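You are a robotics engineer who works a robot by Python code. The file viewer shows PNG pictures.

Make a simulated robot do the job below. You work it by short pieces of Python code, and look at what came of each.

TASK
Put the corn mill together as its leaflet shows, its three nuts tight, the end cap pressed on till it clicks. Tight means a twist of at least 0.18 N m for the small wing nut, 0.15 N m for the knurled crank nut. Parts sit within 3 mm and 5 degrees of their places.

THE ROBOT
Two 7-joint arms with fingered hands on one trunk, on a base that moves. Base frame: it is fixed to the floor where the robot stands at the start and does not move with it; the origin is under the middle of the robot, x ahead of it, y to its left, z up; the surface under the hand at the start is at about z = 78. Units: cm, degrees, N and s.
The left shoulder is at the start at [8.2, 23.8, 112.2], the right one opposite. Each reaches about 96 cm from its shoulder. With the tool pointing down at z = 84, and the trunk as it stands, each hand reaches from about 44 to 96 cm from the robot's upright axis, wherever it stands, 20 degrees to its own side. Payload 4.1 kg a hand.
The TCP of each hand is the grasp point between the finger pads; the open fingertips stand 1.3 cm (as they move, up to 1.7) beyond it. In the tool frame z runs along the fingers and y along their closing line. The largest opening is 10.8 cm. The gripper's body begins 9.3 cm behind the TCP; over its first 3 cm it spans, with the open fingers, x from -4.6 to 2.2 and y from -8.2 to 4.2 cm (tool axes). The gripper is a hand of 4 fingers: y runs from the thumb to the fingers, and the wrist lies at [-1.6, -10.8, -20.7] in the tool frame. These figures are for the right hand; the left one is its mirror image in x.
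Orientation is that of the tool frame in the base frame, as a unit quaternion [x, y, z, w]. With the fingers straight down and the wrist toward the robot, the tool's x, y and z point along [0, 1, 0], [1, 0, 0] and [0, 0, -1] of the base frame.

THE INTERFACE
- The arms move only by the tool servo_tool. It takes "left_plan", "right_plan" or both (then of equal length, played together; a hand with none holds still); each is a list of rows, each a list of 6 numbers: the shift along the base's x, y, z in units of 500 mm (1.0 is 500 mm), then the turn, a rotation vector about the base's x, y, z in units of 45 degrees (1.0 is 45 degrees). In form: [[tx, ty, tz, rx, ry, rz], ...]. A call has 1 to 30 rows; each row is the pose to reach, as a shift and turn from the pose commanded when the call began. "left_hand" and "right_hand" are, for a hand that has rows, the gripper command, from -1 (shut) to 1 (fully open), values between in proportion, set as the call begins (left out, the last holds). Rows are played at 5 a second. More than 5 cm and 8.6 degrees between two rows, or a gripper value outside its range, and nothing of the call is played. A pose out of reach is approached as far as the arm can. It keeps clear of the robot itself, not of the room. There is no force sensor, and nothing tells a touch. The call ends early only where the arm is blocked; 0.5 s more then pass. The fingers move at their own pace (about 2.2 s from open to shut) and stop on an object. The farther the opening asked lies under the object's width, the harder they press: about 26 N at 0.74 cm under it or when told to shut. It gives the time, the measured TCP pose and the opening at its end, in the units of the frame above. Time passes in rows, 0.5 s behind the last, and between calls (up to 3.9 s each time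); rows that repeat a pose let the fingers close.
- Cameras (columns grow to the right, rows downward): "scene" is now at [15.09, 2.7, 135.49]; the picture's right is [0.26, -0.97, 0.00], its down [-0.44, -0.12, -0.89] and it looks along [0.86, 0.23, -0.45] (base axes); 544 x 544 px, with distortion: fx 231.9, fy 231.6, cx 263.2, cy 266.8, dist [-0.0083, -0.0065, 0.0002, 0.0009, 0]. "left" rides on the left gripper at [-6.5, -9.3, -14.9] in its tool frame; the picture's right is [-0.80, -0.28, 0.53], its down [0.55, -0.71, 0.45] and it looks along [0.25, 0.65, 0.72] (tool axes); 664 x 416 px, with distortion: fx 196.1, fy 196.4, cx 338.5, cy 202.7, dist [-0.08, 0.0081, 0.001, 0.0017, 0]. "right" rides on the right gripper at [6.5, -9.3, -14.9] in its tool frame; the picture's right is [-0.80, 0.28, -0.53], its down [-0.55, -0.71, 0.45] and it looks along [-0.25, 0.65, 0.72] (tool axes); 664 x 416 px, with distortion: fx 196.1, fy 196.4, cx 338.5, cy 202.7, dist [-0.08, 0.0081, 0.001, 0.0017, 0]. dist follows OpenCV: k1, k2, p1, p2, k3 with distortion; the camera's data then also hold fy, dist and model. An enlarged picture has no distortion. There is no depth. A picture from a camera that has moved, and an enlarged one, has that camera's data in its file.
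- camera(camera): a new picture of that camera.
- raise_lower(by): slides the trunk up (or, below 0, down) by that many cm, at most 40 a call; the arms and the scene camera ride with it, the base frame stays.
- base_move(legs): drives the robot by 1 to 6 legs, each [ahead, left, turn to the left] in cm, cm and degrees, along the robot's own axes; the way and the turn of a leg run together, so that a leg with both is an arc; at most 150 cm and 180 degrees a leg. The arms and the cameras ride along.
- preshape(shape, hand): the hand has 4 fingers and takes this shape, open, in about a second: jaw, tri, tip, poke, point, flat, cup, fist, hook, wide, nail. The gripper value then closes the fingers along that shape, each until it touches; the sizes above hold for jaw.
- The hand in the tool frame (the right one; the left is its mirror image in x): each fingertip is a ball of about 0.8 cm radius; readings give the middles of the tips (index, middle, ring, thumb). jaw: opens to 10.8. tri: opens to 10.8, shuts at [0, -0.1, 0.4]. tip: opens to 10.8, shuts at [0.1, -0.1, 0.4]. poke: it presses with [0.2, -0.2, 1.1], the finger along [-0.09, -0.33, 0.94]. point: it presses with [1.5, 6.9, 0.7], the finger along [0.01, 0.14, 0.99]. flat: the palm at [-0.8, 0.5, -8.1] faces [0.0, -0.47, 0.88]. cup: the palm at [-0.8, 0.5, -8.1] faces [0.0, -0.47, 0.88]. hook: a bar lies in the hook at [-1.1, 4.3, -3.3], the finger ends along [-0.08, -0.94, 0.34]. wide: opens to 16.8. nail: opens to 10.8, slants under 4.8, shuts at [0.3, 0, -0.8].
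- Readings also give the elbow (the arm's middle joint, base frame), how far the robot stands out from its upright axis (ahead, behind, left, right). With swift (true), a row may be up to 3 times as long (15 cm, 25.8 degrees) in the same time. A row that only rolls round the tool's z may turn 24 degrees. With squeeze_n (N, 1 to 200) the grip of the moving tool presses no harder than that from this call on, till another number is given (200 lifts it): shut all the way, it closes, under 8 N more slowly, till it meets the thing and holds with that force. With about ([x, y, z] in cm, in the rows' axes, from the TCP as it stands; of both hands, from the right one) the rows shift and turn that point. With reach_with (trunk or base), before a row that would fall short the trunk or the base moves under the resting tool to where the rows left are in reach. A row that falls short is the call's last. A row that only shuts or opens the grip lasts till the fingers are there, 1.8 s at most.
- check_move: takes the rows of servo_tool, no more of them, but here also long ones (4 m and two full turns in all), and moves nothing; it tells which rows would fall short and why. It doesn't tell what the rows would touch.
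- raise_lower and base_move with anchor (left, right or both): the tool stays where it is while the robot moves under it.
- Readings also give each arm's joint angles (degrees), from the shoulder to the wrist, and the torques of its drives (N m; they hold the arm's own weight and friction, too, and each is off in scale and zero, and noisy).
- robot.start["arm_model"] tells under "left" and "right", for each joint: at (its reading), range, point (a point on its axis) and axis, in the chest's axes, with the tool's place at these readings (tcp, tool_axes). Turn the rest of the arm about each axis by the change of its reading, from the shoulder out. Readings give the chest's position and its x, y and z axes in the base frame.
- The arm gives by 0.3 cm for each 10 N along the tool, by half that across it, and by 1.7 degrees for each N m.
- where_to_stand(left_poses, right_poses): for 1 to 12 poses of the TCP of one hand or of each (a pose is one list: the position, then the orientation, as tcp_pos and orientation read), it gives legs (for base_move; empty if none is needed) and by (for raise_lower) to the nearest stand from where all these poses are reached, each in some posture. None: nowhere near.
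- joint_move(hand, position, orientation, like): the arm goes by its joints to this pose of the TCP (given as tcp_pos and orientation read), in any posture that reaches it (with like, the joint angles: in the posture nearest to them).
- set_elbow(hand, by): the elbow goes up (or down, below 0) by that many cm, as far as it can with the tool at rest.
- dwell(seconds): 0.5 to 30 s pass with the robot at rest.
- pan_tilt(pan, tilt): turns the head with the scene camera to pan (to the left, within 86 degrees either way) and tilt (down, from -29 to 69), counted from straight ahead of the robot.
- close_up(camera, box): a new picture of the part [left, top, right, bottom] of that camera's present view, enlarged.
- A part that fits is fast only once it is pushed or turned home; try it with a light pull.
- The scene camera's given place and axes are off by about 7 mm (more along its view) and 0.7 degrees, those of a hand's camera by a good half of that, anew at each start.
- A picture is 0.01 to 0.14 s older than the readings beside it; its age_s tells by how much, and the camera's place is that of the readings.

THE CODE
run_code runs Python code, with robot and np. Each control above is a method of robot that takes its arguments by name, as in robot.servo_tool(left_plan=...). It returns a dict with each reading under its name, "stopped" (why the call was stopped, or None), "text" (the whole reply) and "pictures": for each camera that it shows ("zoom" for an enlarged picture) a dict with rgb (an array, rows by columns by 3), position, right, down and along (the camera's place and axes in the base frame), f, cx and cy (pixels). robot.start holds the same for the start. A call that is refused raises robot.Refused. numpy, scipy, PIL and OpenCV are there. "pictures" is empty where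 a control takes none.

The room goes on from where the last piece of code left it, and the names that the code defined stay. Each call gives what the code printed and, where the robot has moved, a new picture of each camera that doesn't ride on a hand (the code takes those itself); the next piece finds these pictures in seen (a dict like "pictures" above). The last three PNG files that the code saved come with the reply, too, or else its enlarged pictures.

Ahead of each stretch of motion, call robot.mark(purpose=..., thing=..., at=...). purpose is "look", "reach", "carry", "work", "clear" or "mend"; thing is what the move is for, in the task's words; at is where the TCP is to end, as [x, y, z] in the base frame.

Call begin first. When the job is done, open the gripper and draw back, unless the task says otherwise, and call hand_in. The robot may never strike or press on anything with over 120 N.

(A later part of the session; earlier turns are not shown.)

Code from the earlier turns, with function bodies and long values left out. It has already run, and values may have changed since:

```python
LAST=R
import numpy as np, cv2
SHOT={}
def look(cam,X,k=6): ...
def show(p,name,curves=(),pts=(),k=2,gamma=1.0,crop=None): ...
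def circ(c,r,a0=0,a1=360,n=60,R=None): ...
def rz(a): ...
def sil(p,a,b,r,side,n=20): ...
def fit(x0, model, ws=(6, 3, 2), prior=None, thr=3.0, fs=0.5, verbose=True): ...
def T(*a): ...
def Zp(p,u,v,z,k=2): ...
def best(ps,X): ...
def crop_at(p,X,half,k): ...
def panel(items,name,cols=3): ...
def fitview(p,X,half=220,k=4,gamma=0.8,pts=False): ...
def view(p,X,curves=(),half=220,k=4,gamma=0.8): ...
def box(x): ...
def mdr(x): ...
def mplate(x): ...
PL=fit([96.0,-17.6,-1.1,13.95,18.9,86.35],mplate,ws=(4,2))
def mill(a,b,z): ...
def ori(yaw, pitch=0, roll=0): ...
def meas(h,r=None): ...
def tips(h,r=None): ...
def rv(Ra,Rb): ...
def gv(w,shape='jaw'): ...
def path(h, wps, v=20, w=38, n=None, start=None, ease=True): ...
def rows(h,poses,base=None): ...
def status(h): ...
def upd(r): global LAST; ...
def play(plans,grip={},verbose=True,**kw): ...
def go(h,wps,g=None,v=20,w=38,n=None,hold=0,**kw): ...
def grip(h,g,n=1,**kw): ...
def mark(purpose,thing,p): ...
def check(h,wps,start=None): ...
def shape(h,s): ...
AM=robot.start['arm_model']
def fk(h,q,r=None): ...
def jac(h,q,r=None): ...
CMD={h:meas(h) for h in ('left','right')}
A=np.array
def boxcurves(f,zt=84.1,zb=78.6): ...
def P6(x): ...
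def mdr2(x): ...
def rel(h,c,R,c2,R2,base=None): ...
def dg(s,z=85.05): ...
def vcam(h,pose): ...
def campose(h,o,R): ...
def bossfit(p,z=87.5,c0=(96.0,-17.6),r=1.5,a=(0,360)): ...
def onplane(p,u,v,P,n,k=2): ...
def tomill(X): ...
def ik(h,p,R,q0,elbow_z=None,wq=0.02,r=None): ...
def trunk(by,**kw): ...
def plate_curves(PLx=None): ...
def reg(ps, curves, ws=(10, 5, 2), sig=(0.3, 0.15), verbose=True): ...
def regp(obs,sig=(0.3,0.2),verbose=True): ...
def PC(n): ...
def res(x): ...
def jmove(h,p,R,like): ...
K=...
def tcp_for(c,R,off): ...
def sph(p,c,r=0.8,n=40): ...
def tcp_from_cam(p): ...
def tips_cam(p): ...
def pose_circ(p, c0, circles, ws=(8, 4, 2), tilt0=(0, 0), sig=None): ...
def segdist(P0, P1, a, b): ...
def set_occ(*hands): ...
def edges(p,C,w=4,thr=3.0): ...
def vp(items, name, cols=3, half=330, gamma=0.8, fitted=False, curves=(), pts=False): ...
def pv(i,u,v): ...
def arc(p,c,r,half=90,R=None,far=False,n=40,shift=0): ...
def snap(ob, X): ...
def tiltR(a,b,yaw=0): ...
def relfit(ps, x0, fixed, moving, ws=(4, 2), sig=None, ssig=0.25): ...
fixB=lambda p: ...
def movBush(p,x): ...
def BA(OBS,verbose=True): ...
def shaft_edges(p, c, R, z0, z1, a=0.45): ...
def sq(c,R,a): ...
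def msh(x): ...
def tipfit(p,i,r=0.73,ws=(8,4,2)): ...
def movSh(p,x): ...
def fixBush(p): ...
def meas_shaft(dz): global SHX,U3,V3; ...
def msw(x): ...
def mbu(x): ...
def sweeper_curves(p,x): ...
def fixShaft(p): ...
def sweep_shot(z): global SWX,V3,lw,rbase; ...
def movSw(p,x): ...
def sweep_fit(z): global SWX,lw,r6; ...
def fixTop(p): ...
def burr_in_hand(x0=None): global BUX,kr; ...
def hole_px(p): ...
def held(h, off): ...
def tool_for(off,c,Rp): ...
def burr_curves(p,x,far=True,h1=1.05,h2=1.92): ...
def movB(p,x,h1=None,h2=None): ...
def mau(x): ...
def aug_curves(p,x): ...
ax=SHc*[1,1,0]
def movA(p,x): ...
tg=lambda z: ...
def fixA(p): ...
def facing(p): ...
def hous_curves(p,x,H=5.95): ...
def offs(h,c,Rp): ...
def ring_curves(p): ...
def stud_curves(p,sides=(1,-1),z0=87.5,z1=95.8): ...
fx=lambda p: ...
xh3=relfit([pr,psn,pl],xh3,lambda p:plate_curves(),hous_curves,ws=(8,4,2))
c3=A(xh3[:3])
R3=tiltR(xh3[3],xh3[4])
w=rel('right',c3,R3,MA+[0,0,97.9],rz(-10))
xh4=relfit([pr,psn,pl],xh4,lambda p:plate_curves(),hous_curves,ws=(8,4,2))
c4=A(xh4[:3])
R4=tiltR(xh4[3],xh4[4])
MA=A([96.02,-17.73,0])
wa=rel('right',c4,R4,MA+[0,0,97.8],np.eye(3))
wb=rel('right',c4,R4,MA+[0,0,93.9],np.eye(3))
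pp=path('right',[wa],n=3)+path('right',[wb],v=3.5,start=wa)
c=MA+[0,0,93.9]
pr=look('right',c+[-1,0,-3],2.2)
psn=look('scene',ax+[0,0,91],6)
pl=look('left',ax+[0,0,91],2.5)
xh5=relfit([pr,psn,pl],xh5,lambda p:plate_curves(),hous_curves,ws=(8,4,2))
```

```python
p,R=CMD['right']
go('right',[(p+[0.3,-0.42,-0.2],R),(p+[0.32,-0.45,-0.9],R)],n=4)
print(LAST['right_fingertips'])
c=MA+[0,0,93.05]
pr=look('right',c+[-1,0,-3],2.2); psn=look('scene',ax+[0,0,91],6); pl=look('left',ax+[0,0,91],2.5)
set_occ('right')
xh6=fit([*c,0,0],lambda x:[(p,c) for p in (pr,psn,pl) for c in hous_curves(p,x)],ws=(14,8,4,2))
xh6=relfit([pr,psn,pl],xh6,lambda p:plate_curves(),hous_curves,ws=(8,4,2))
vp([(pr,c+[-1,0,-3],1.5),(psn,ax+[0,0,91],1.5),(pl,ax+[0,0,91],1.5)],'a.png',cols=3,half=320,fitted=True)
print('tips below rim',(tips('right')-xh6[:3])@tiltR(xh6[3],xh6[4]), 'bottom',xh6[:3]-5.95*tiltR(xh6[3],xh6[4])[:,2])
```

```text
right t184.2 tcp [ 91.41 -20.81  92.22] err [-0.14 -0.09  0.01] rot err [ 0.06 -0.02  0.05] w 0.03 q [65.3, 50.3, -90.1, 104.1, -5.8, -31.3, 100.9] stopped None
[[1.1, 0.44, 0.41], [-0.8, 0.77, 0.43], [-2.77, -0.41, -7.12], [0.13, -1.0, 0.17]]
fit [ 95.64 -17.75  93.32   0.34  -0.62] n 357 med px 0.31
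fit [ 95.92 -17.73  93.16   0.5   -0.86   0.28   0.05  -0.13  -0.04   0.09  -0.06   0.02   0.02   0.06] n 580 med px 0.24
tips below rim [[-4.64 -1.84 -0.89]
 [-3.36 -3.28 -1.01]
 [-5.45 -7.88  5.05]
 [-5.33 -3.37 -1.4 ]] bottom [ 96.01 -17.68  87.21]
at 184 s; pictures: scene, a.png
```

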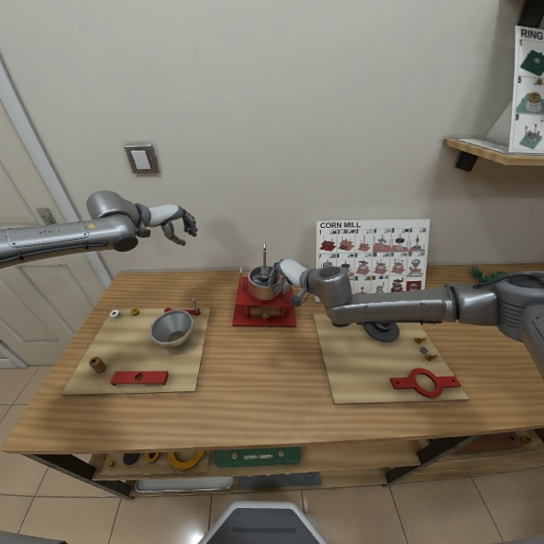

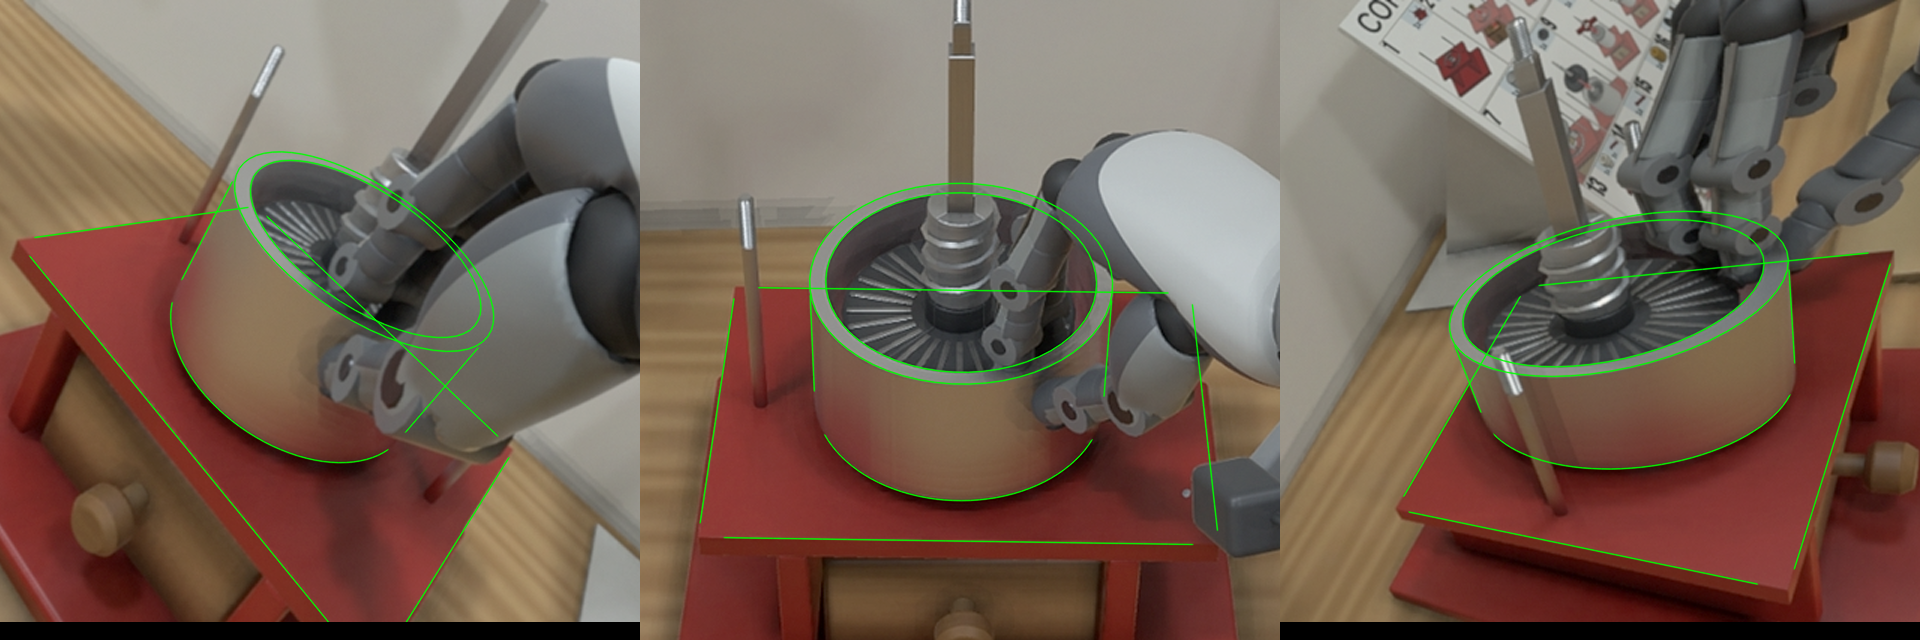

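```python
p,R=CMD['right']
go('right',[(p+[0,0,-0.22],R)],n=1)
mark('clear','housing',p+[0,0,0.2])
play({'right':[(p+[0,0,-0.22],R),(p+[0,0,-0.1],R),(p+[0,0,0.2],R)]},{'right':gv(1.7)})
print(LAST['right_fingertips'])
c=MA+[0,0,92.45]
pr=look('right',c+[-1,0,-3],2.2); psn=look('scene',ax+[0,0,91],6); pl=look('left',ax+[0,0,91],2.5)
set_occ('right')
xh7=fit([*c,0,0],lambda x:[(p,c) for p in (pr,psn,pl) for c in hous_curves(p,x)],ws=(14,8,4,2))
xh7=relfit([pr,psn,pl],xh7,lambda p:plate_curves(),hous_curves,ws=(8,4,2))
vp([(pr,c+[-1,0,-3],1.5),(psn,ax+[0,0,91],1.5),(pl,ax+[0,0,91],1.5)],'a.png',cols=3,half=320,fitted=False)
print('tips below rim',(tips('right')-xh7[:3])@tiltR(xh7[3],xh7[4]), 'bottom',xh7[:3]-5.95*tiltR(xh7[3],xh7[4])[:,2])
```

```text
right t184.9 tcp [ 91.46 -20.78  92.13] err [-0.08 -0.06  0.14] rot err [ 0.06 -0.02  0.05] w 0.04 q [65.0, 50.2, -90.0, 103.9, -6.0, -31.2, 100.8] stopped None
right t186.9 tcp [ 91.44 -20.77  92.3 ] err [-0.1  -0.06 -0.11] rot err [-0.06  0.22  0.11] w 1.9 q [65.7, 50.3, -90.7, 103.9, -6.2, -31.1, 101.7] stopped None
[[0.88, 1.61, 0.35], [-1.05, 1.62, 0.36], [-2.72, -0.79, -6.04], [0.04, -1.76, 0.37]]
fit [ 95.67 -17.84  92.57  -0.2   -0.04] n 439 med px 0.30
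fit [ 95.94 -17.8   92.38  -0.1   -0.05   0.27   0.05  -0.16   0.2    0.01  -0.11   0.09   0.02  -0.04] n 601 med px 0.21
tips below rim [[-3.59 -1.41  0.41]
 [-2.54 -3.01  0.16]
 [-5.47 -7.58  4.65]
 [-5.79 -3.6  -1.16]] bottom [ 95.94 -17.81  86.43]
at 187 s; pictures: scene, a.png
```

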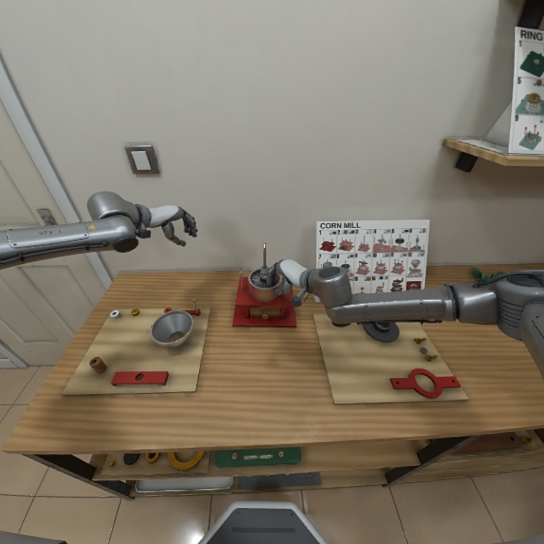

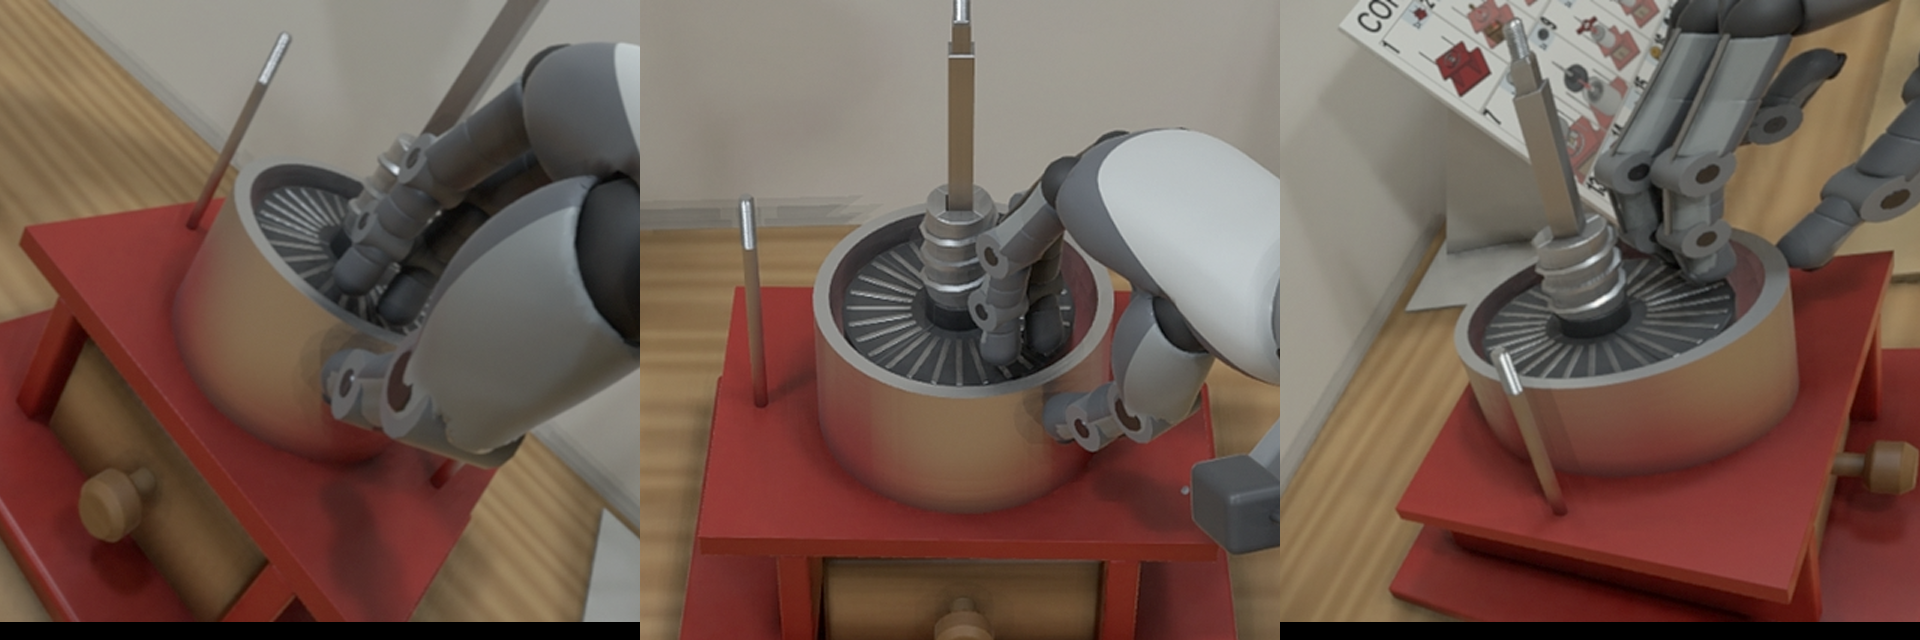

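```python
HTOP=92.39
p,R=CMD['right']
TB=A([85.6,-56.3,82.1]); TIP=[-0.03,-0.15,0.35]
for yaw in (0,15,30):
    Rt=ori(yaw,0,25); print(yaw)
    check('right',[(tcp_for(TB+[0,0,-1],Rt,TIP),Rt),(tcp_for(ax+[0,0,110],Rt,TIP),Rt),(tcp_for(ax+[0,0,94.3],Rt,TIP),Rt)],start=(tcp_for(TB+[0,0,5],Rt,TIP),Rt))
    for X in (TB+[0,0,-1],ax+[0,0,110],ax+[0,0,94.3]):
        print(ik('right',tcp_for(X,Rt,TIP),Rt,LAST['right_joint angles']))
print(AM['right']['range'])
```

```text
0
4 rows: every row is in reach
right fingertips at the last pose, as now bent (base frame): [[97.1, 20.3, 94.6], [97.7, 18.7, 93.8], [97.0, 13.8, 98.9], [94.3, 18.3, 94.4]]
(array([ 52.61,  77.24, -95.95,  92.94,  11.22,  -0.28, 110.9 ]), np.float64(0.00029996822539276084), np.float64(0.0009870808472859458), array([ 48.89, -75.63, 119.29]))
(array([ 88.9 ,  47.44, -80.99, 102.01,  60.41, -52.9 ,  94.75]), np.float64(0.0005683102826053933), np.float64(0.002425333951059742), array([ 66.86, -56.99, 128.82]))
(array([ 78.14,  42.19, -90.72,  97.  ,  41.08, -42.67, 105.25]), np.float64(0.00039596420714592086), np.float64(0.0017394156389956674), array([ 67.42, -56.12, 120.52]))
15
4 rows: every row is in reach
right fingertips at the last pose, as now bent (base frame): [[96.6, 20.6, 94.6], [97.7, 19.2, 93.8], [98.3, 14.3, 98.9], [94.5, 17.9, 94.4]]
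(array([  59.1 ,   74.34, -104.58,   82.55,    5.73,   18.1 ,  109.1 ]), np.float64(0.0005346395287643938), np.float64(0.001753402065768313), array([ 51.5 , -74.27, 119.97]))
(array([ 85.38,  46.9 , -74.13,  96.93,  73.52, -48.75,  68.74]), np.float64(0.0009555702079562612), np.float64(0.0038376928529286957), array([ 66.92, -57.3 , 126.93]))
(array([  89.5 ,   42.17, -107.59,   92.45,   52.49,  -19.96,   94.72]), np.float64(0.0011606547901077582), np.float64(0.004623371406499698), array([ 68.18, -54.29, 126.86]))
30
4 rows: every row is in reach
right fingertips at the last pose, as now bent (base frame): [[96.2, 20.7, 94.6], [97.5, 19.7, 93.8], [99.3, 15.2, 98.9], [94.8, 17.6, 94.4]]
(array([  61.55,   69.75, -107.5 ,   70.78,    0.27,   35.59,  105.63]), np.float64(0.0008380066590062995), np.float64(0.0024688136634104393), array([ 54.04, -72.52, 119.1 ]))
(array([ 77.99,  41.45, -58.04,  88.47,  84.75, -57.65,  39.76]), np.float64(0.0012168946869610866), np.float64(0.004550147057202367), array([ 67.73, -55.63, 122.02]))
(array([ 70.47,  38.88, -70.58,  85.82,  79.02, -41.54,  38.38]), np.float64(0.0016582606508381912), np.float64(0.006024267385725581), array([ 67.  , -55.49, 116.02]))
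[[-66.0, 170.0], [-23.0, 147.0], [-147.0, 147.0], [2.0, 144.0], [-164.0, 164.0], [-115.0, 115.0], [-172.0, 172.0]]
at 187 s; pictures: scene
```

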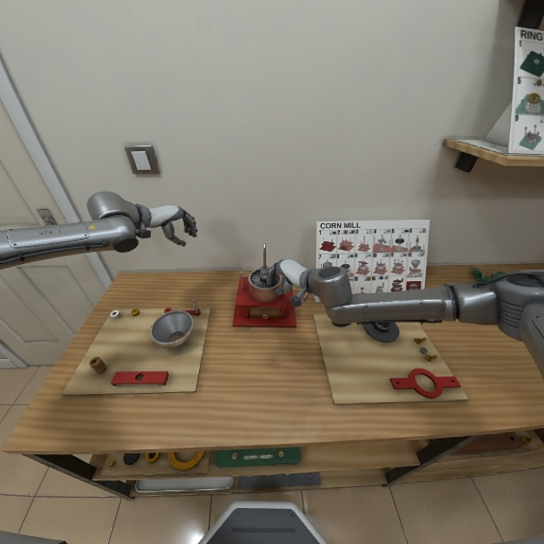

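```python
tb_s=look('scene',TB,6)
Rt=ori(-30,0,25); hov=tcp_for(TB+[0,0,3.2],Rt,TIP)
p,R=CMD['right']
wps=[(p+[-0.6,-0.4,2.6],R),(p+[-5,-5,7],R),(A([85,-45,93]),ori(-12,5,18)),(hov,Rt)]
r=check('right',wps)
if 'every row' in r['text']:
    mark('reach','top burr',hov)
    go('right',wps,v=20)
    shape('right','tip')
    pr=look('right',TB+[0,0,-1],2.5)
    def tb_curves(p,x,hd=1.8,rn=2.45,ri=2.0,rd=5.57,th=0.8):
        c=A(x[:3]); R=tiltR(x[3],x[4]); z=R[:,2]
        return [circ(c,rn,R=R),circ(c,ri,R=R),arc(p,c-z*hd,rd,105,R,far=True,n=60),arc(p,c-z*hd,rd,70,R,n=50),arc(p,c-z*(hd+th),rd,60,R),arc(p,c-z*hd,rn,60,R)]
    show(pr,'a.png',tb_curves(pr,[*TB,0,0]),k=2,gamma=0.6); show(tb_s,'b.png',tb_curves(tb_s,[*TB,0,0]),k=2,gamma=0.6)
```

```text
5 rows: every row is in reach
right fingertips at the last pose, as now bent (base frame): [[102.2, -20.3, 85.6], [101.9, -22.0, 84.8], [98.9, -25.8, 89.9], [98.8, -20.6, 85.4]]
right t190.6 tcp [ 85.76 -56.55  85.74] err [ 0.09 -0.07  0.11] rot err [-0.09  0.04  0.17] w 1.9 q [52.3, 81.7, -91.0, 111.0, 10.7, -35.0, 133.1] stopped None
right tip 10.11 [[-0.04, 6.16, 0.29], [-1.0, -0.39, -4.9], [-2.72, -0.79, -6.04], [-0.62, -6.14, 0.25]]
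at 192 s; pictures: scene, a.png, b.png
```

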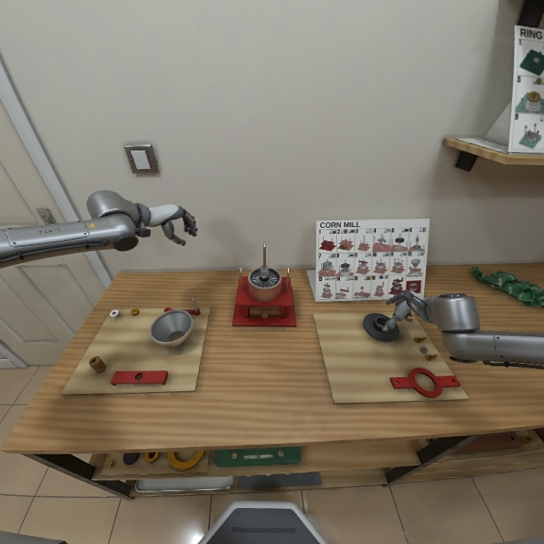

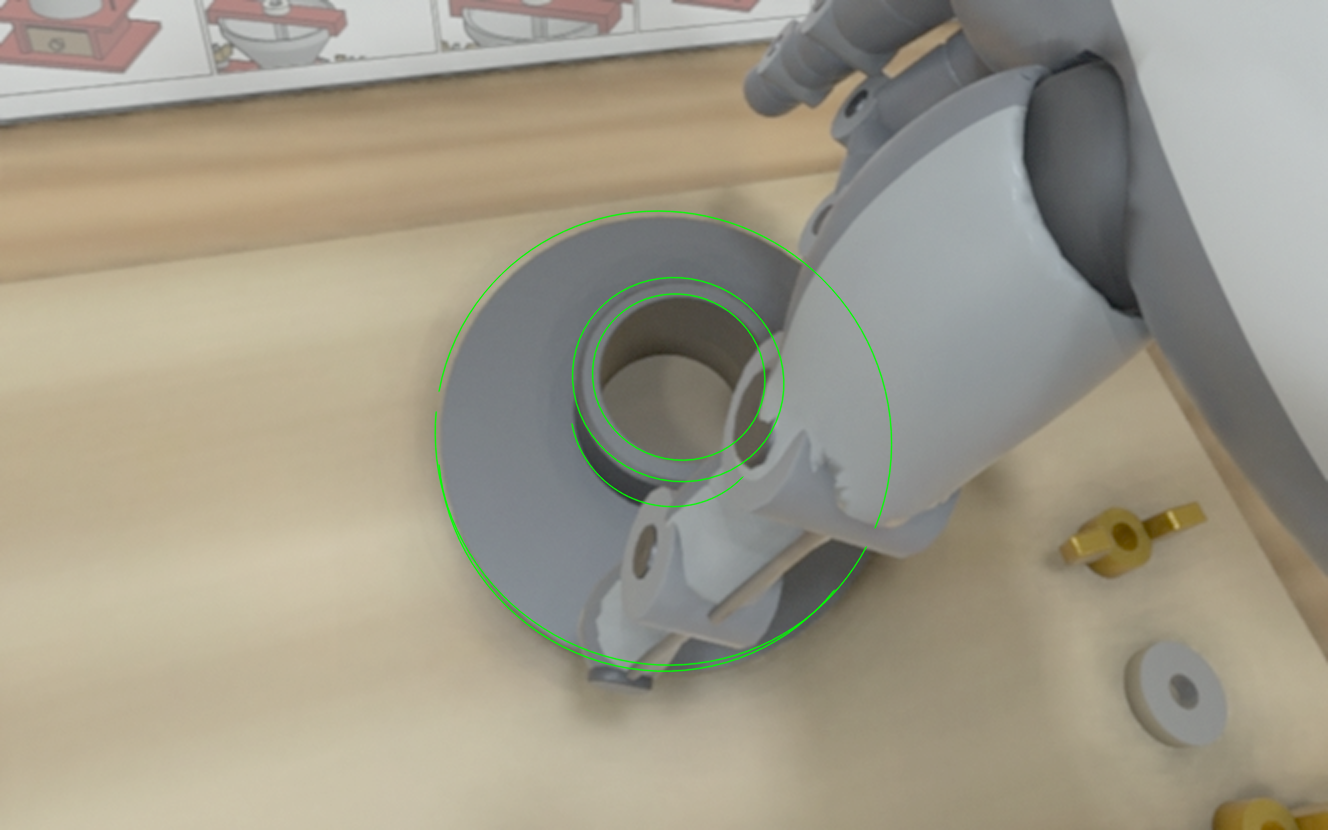

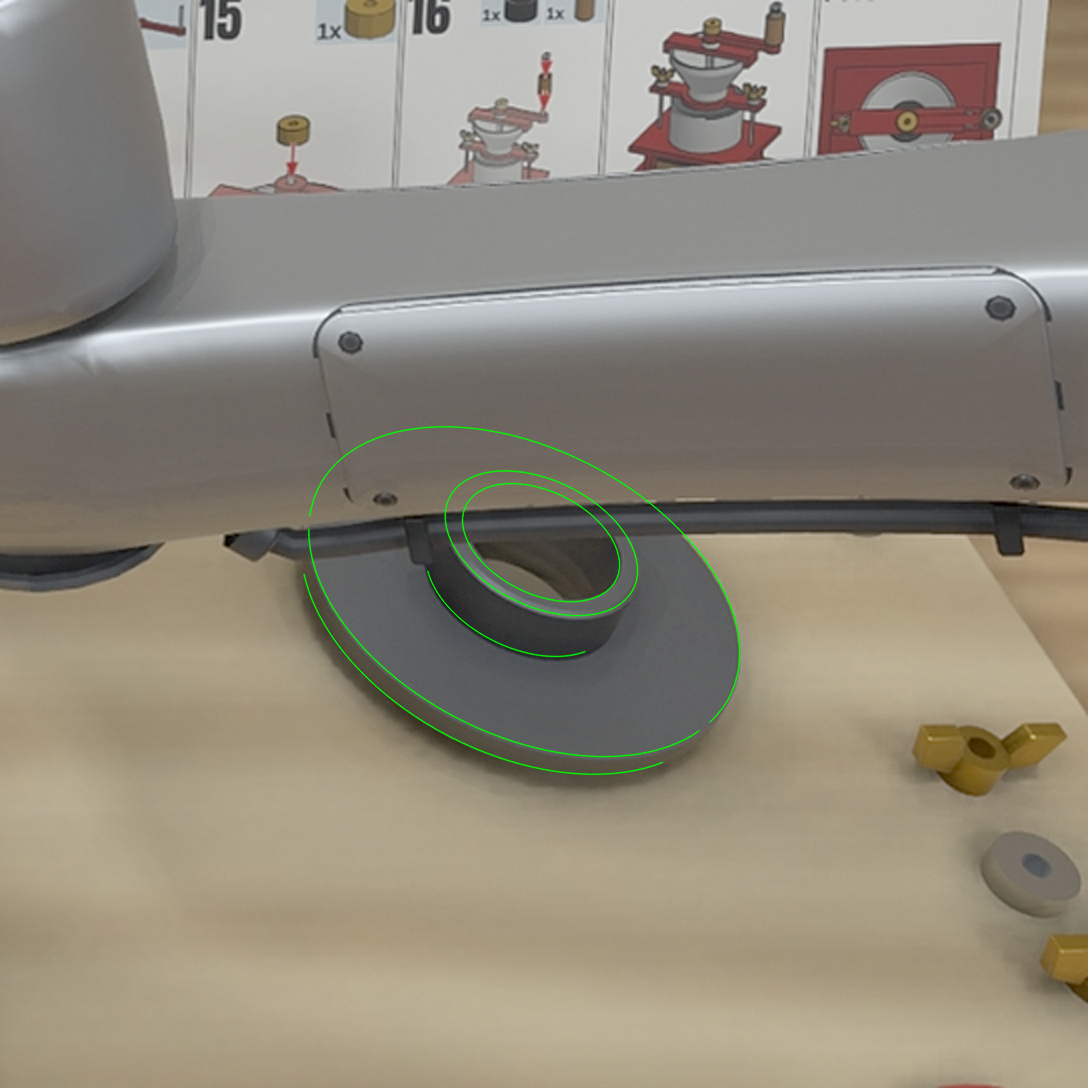

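```python
psn=look('scene',TB,6); pl=look('left',TB,6)
set_occ('right')
y=fit([*TB,1.8,2.45,2.0,5.57,0.8],lambda y:[(p,c) for p in (pr,psn) for c in tb_curves(p,[*y[:3],0,0],*y[3:])],ws=(6,3,2),thr=2)
TBD=y[3:].copy(); TBc=y[:3].copy()
vp([(pr,TB,2),(psn,TB,2),(pl,TB,2)],'a.png',fitted=True,gamma=0.6,half=320,curves=[])
K['nuts1']=look('right',A([77.3,-66.6,80]),4); K['spA1']=look('right',A([90.4,-65.3,79.6]),6)
show(K['nuts1'],'b.png',k=2); 
mill_s=look('scene',ax+[0,0,93],6); mill_l=look('left',ax+[0,0,93],2.5)
vp([(mill_s,ax+[0,0,92],1.7),(mill_l,ax+[0,0,92],2)],'c.png',cols=2,half=420)
```

```text
fit [ 85.53 -56.38  82.03   1.87   2.49   1.97   5.58   0.68] n 418 med px 0.36
at 197 s; pictures: a.png, b.png, c.png
```

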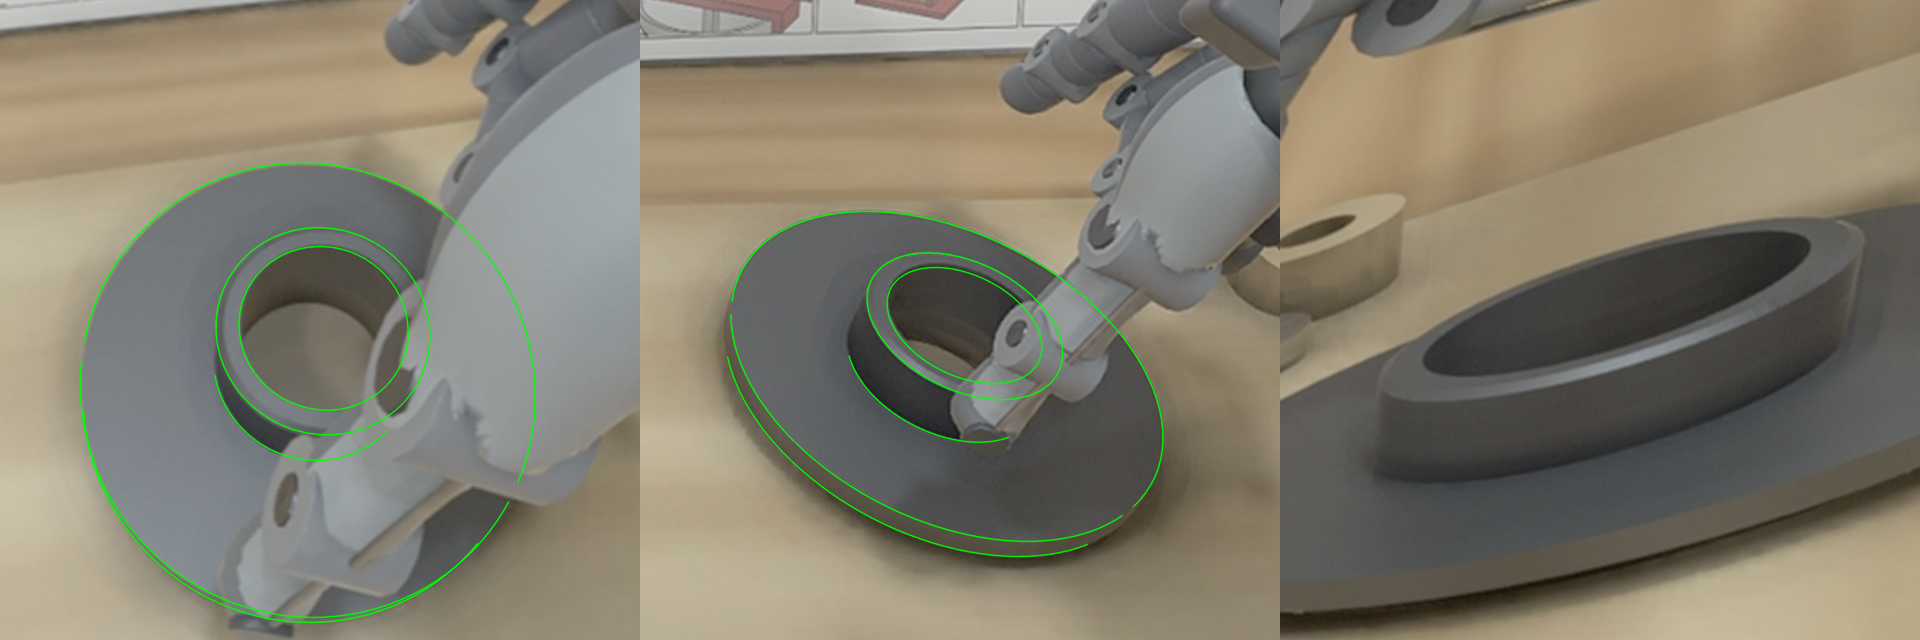

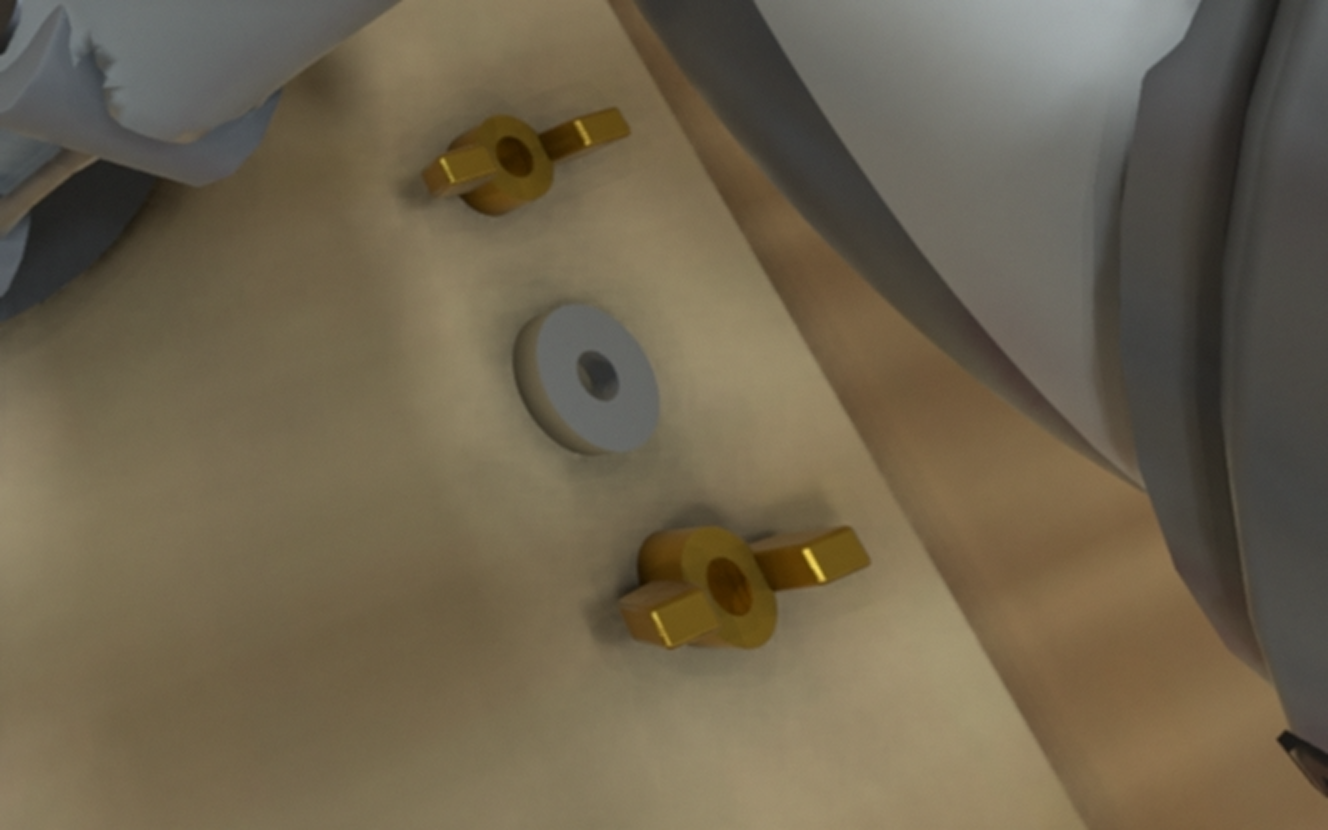

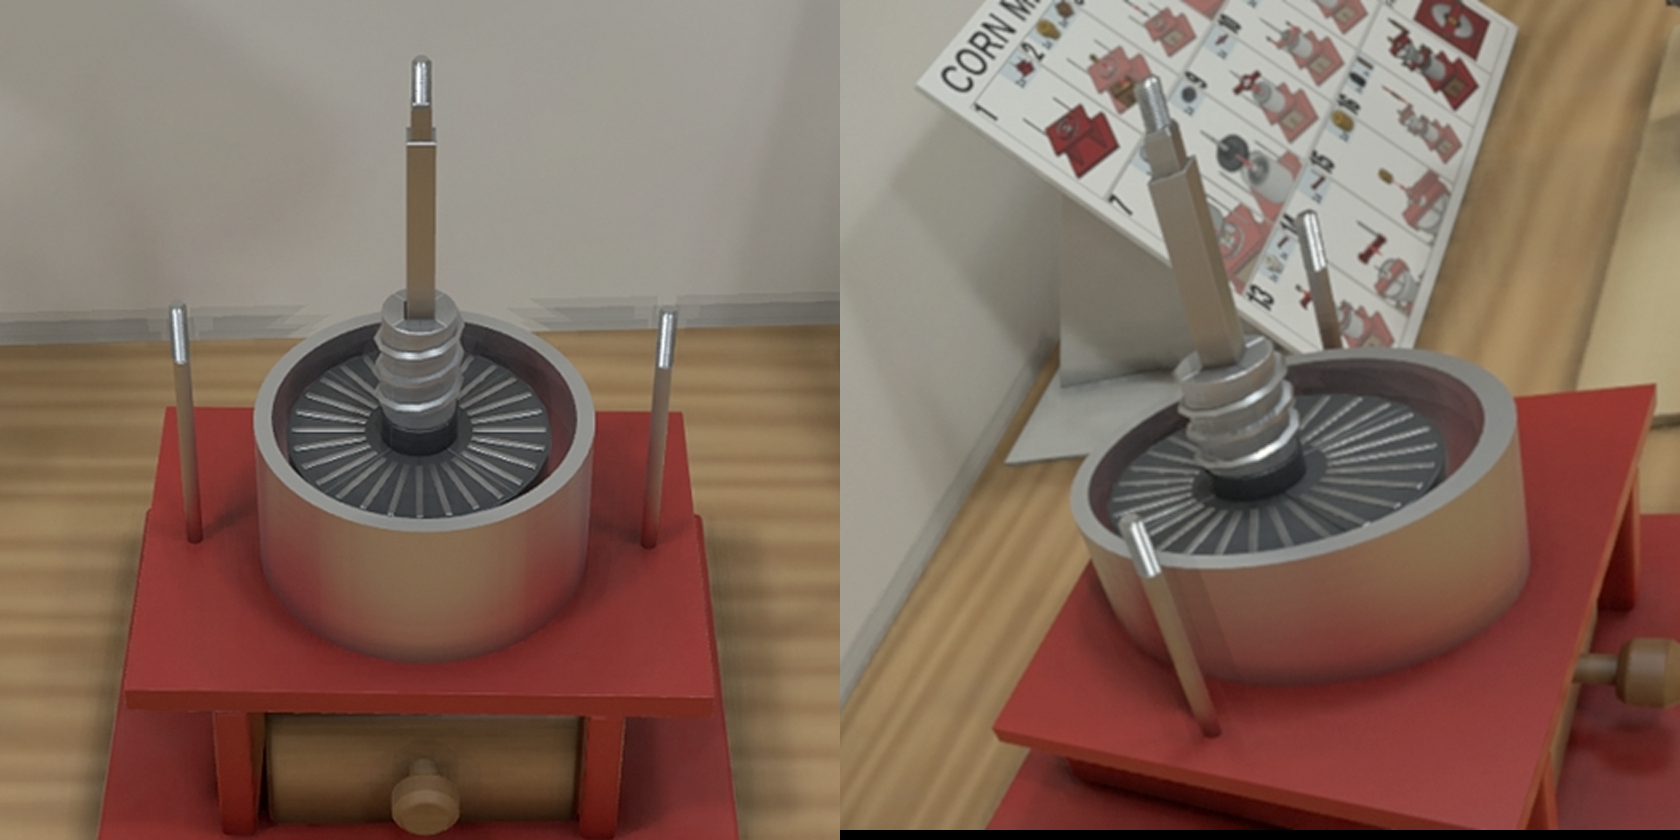

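```python
pg=tcp_for([TBc[0],TBc[1],81.05],Rt,[-0.05,-0.05,0.39])
e=meas('right')[0]-CMD['right'][0]
mark('reach','top burr',pg)
go('right',[(pg,Rt)],g=gv(6.2),n=5)
print(tips('right'))
grip('right',-1)
print(tips('right'))
mark('carry','top burr',pg+[0,0,5])
go('right',[(pg+[0,0,5],Rt)],v=8)
print(tips('right'))
c=TBc+[0,0,5]
tbm=lambda p,x: tb_curves(p,x,*TBD)
pr=look('right',c+[0,0,-1],2.5); psn=look('scene',c,6); pl=look('left',c,4)
set_occ('right')
xt=fit([*c,0,0],lambda x:[(p,c) for p in (pr,psn) for c in tbm(p,x)],ws=(10,5,2),thr=2)
vp([(pr,c+[0,0,-1],1.6),(psn,c,2),(pl,c,1.5)],'a.png',fitted=True,gamma=0.6,half=320)
```

```text
right t198.8 tcp [ 85.6  -56.5   81.64] err [0.09 0.01 0.22] rot err [0.01 0.08 0.19] w 6.11 q [46.8, 78.0, -88.5, 106.3, 5.6, -33.7, 135.5] stopped None
[[ 88.86 -58.17  81.3 ]
 [ 83.72 -58.95  85.84]
 [ 82.43 -60.46  85.97]
 [ 82.25 -54.86  81.3 ]]
right t200.1 tcp [ 85.54 -56.51  81.64] err [0.02 0.01 0.22] rot err [0.1  0.25 0.07] w 4.78 q [46.9, 78.1, -88.7, 106.4, 5.9, -33.6, 135.4] stopped None
[[ 88.2  -57.9   81.3 ]
 [ 83.66 -58.96  85.84]
 [ 82.37 -60.47  85.97]
 [ 82.51 -54.96  81.34]]
right t202.3 tcp [ 85.51 -56.49  86.34] err [-0.    0.03 -0.08] rot err [-0.1   0.06  0.1 ] w 4.55 q [51.8, 82.6, -90.0, 112.3, 11.4, -35.5, 132.2] stopped None
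[[ 88.62 -55.91  86.8 ]
 [ 83.5  -59.44  91.56]
 [ 82.47 -61.02  91.62]
 [ 82.88 -55.22  86.  ]]
fit [ 85.54 -56.12  86.92  -6.64   0.36] n 191 med px 0.74
at 202 s; pictures: scene, a.png
```

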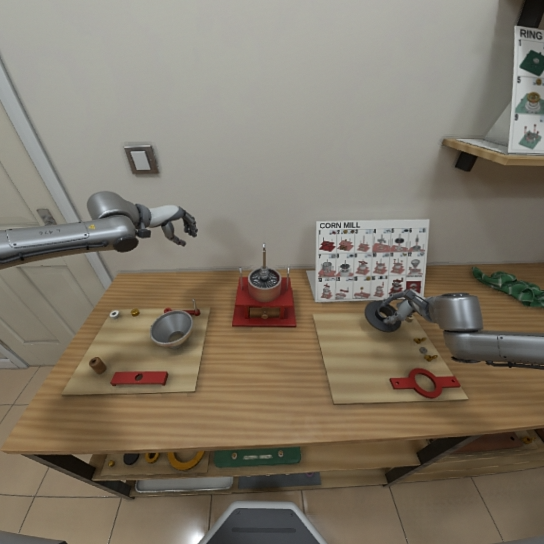

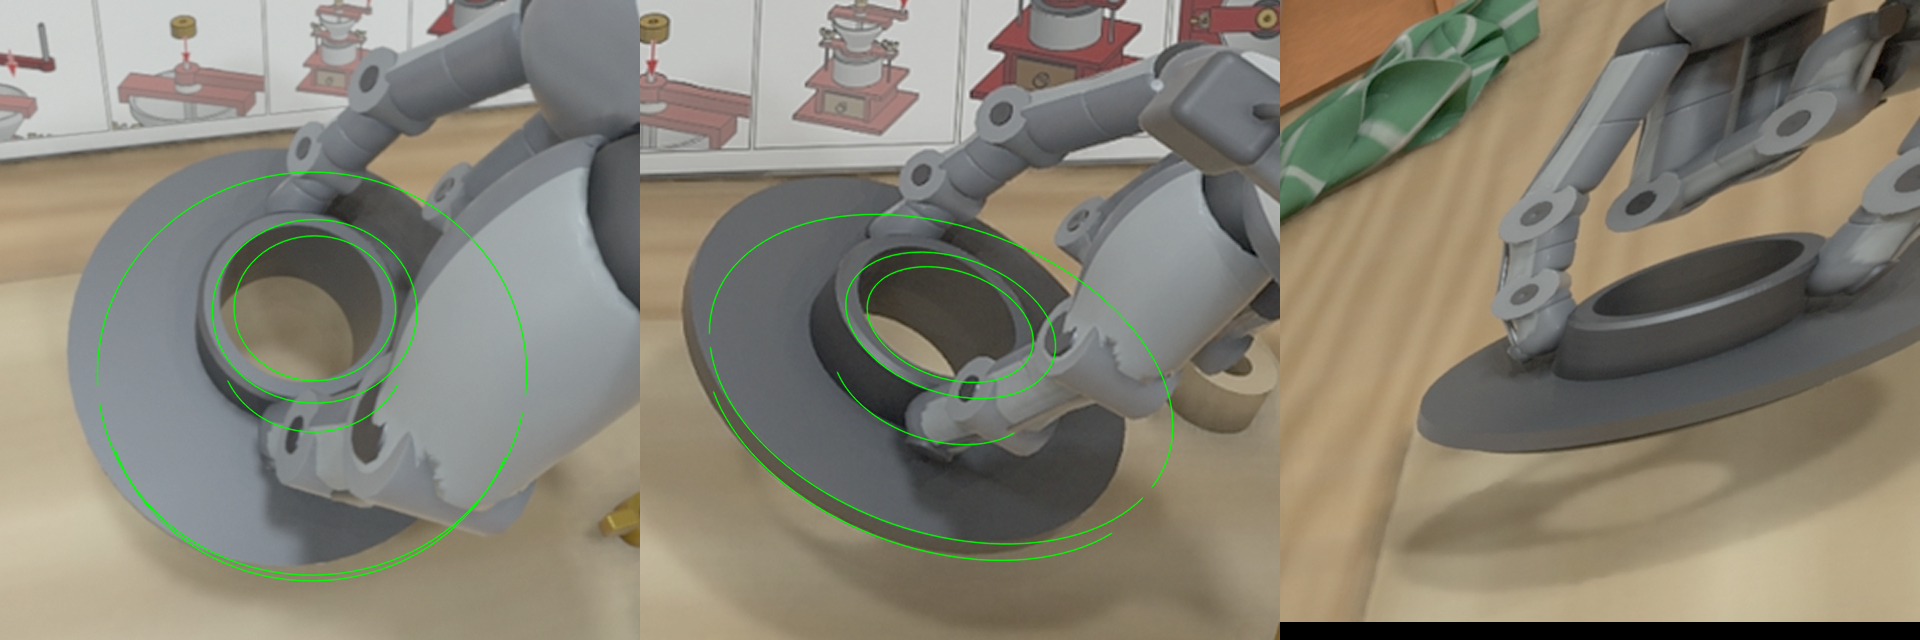

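```python
print(LAST['right_fingertips'],LAST['right_width'])
xt=fit([85.9,-55.5,87.3,-8,-6],lambda x:[(p,c) for p in (pr,psn) for c in tbm(p,x)],ws=(14,8,4,2),thr=2)
vp([(pr,c+[0,0,-1],1.6),(psn,c,2),(pl,c,1.5)],'a.png',fitted=True,gamma=0.6,half=320,curves=[])
print((tips('right')-xt[:3])@tiltR(xt[3],xt[4]))
r=robot.camera(camera='right'); print([k for k in r.keys()]); print(r.get('right_fingertips'))
```

```text
[[2.05, 2.41, 0.44], [-1.04, -0.27, -6.24], [-2.72, -0.38, -7.08], [-0.34, -2.91, 0.22]] 4.55
fit [ 85.31 -55.52  87.28  -5.84 -14.77] n 295 med px 0.84
[[ 3.07 -0.31 -1.34]
 [-0.72 -4.37  4.19]
 [-1.72 -5.95  4.34]
 [-2.67  0.39 -0.58]]
['stopped', 'text', 'taken', 'pictures']
None
at 202 s; pictures: a.png
```

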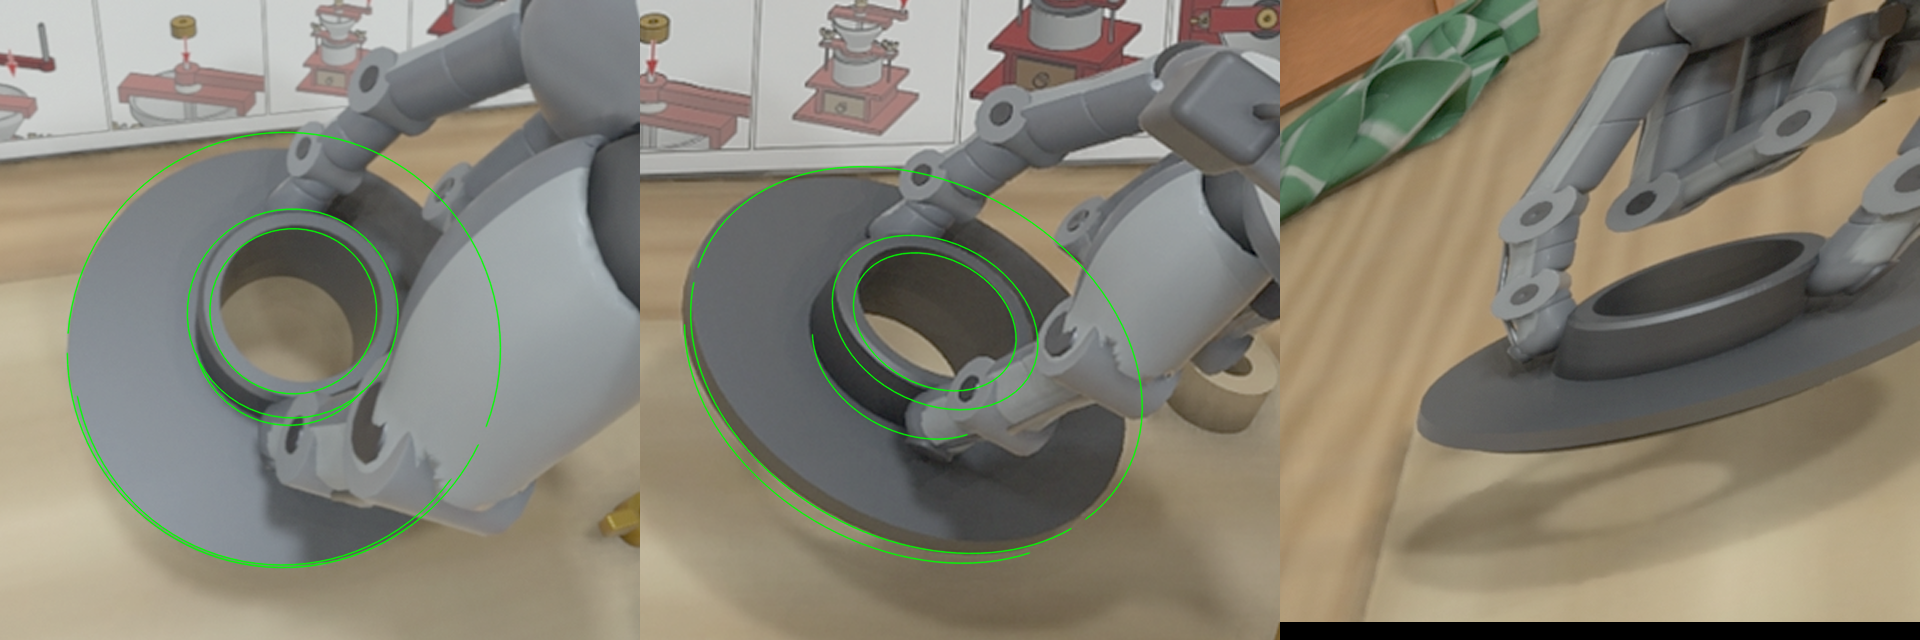

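```python
def lshift(p,s=(0.28,0.05,-0.15)):
    if p.shot not in SHOT: SHOT[p.shot]=np.r_[s,0,0,0]
lshift(pl)
def score(model,x,w=2,thr=2):
    n=0;tot=0
    for p,C in model(x):
        E,ok=edges(p,C,w,thr); d=np.linalg.norm(E-p.proj(C),axis=1); n+=(ok&(d<1.0)).sum()
    return n
def multifit(x0s,model,ws=(8,4,2),thr=2,prior=None):
    best=None
    for x0 in x0s:
        x=fit(x0,model,ws=ws,thr=thr,verbose=False,prior=prior); s=score(model,x)
        if best is None or s>best[0]: best=(s,x)
    return fit(best[1],model,ws=(2,),thr=thr,prior=prior)
m=lambda x:[(p,c) for p in (pr,psn,pl) for c in tbm(p,x)]
xt=multifit([[85.7,-55.6,87.2,a,b] for a in (-4,2,8) for b in (-10,-4)],m)
vp([(pr,c+[0,0,-1],1.6),(psn,c,2),(pl,c,1.5)],'a.png',fitted=True,gamma=0.6,half=320,curves=[])
print((tips('right')-xt[:3])@tiltR(xt[3],xt[4]))
```

```text
fit [ 85.68 -55.75  87.1    0.13  -6.24] n 554 med px 0.60
[[ 2.89 -0.16 -0.61]
 [-1.68 -3.68  4.68]
 [-2.7  -5.25  4.85]
 [-2.9   0.53 -0.79]]
at 202 s; pictures: a.png
```

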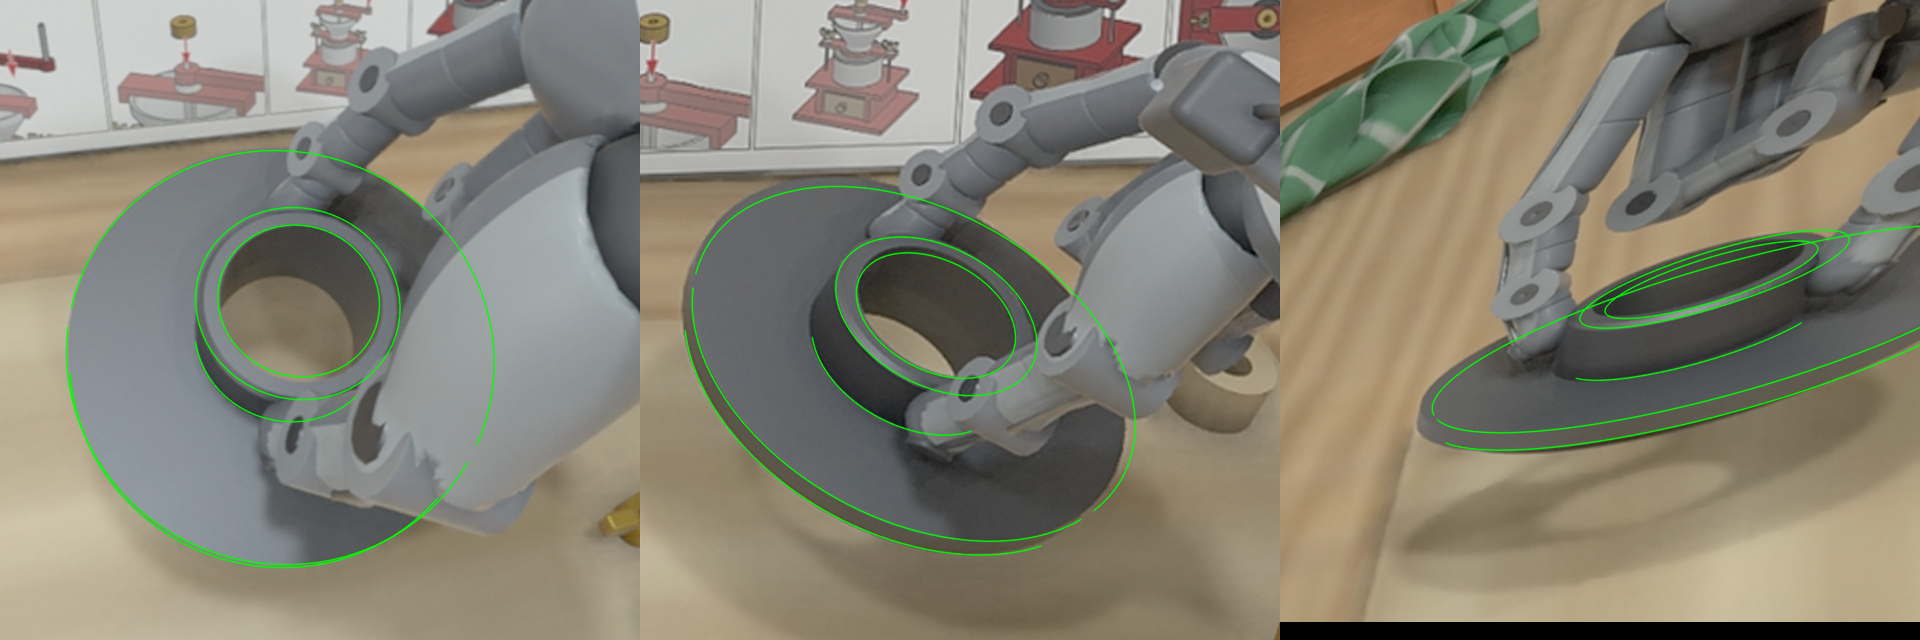

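```python
r=robot.dwell(seconds=0.5); upd(r); print(r['clock'],LAST['right_fingertips'],LAST['right_width'])
pr=look('right',c+[0,0,-1],2.5); psn=look('scene',c,6)
set_occ('right')
m=lambda x:[(p,c) for p in (pr,psn) for c in tbm(p,x)]
xt=fit(xt,m,ws=(8,4,2),thr=2)
print((tips('right')-xt[:3])@tiltR(xt[3],xt[4]))
vp([(pr,c+[0,0,-1],1.6),(psn,c,2)],'a.png',cols=2,fitted=True,gamma=0.6,half=320,curves=[])
```

```text
202.8 [[-0.11, 2.75, 0.37], [-1.04, -0.27, -6.24], [-2.72, -0.38, -7.08], [-0.31, -3.0, 0.32]] 3.6
fit [ 85.55 -56.11  87.01   5.57  -6.77] n 231 med px 0.72
[[ 2.22 -1.8  -1.17]
 [-1.49 -2.85  5.05]
 [-2.5  -4.41  5.38]
 [-2.84  0.91 -0.87]]
at 203 s; pictures: scene, a.png
```

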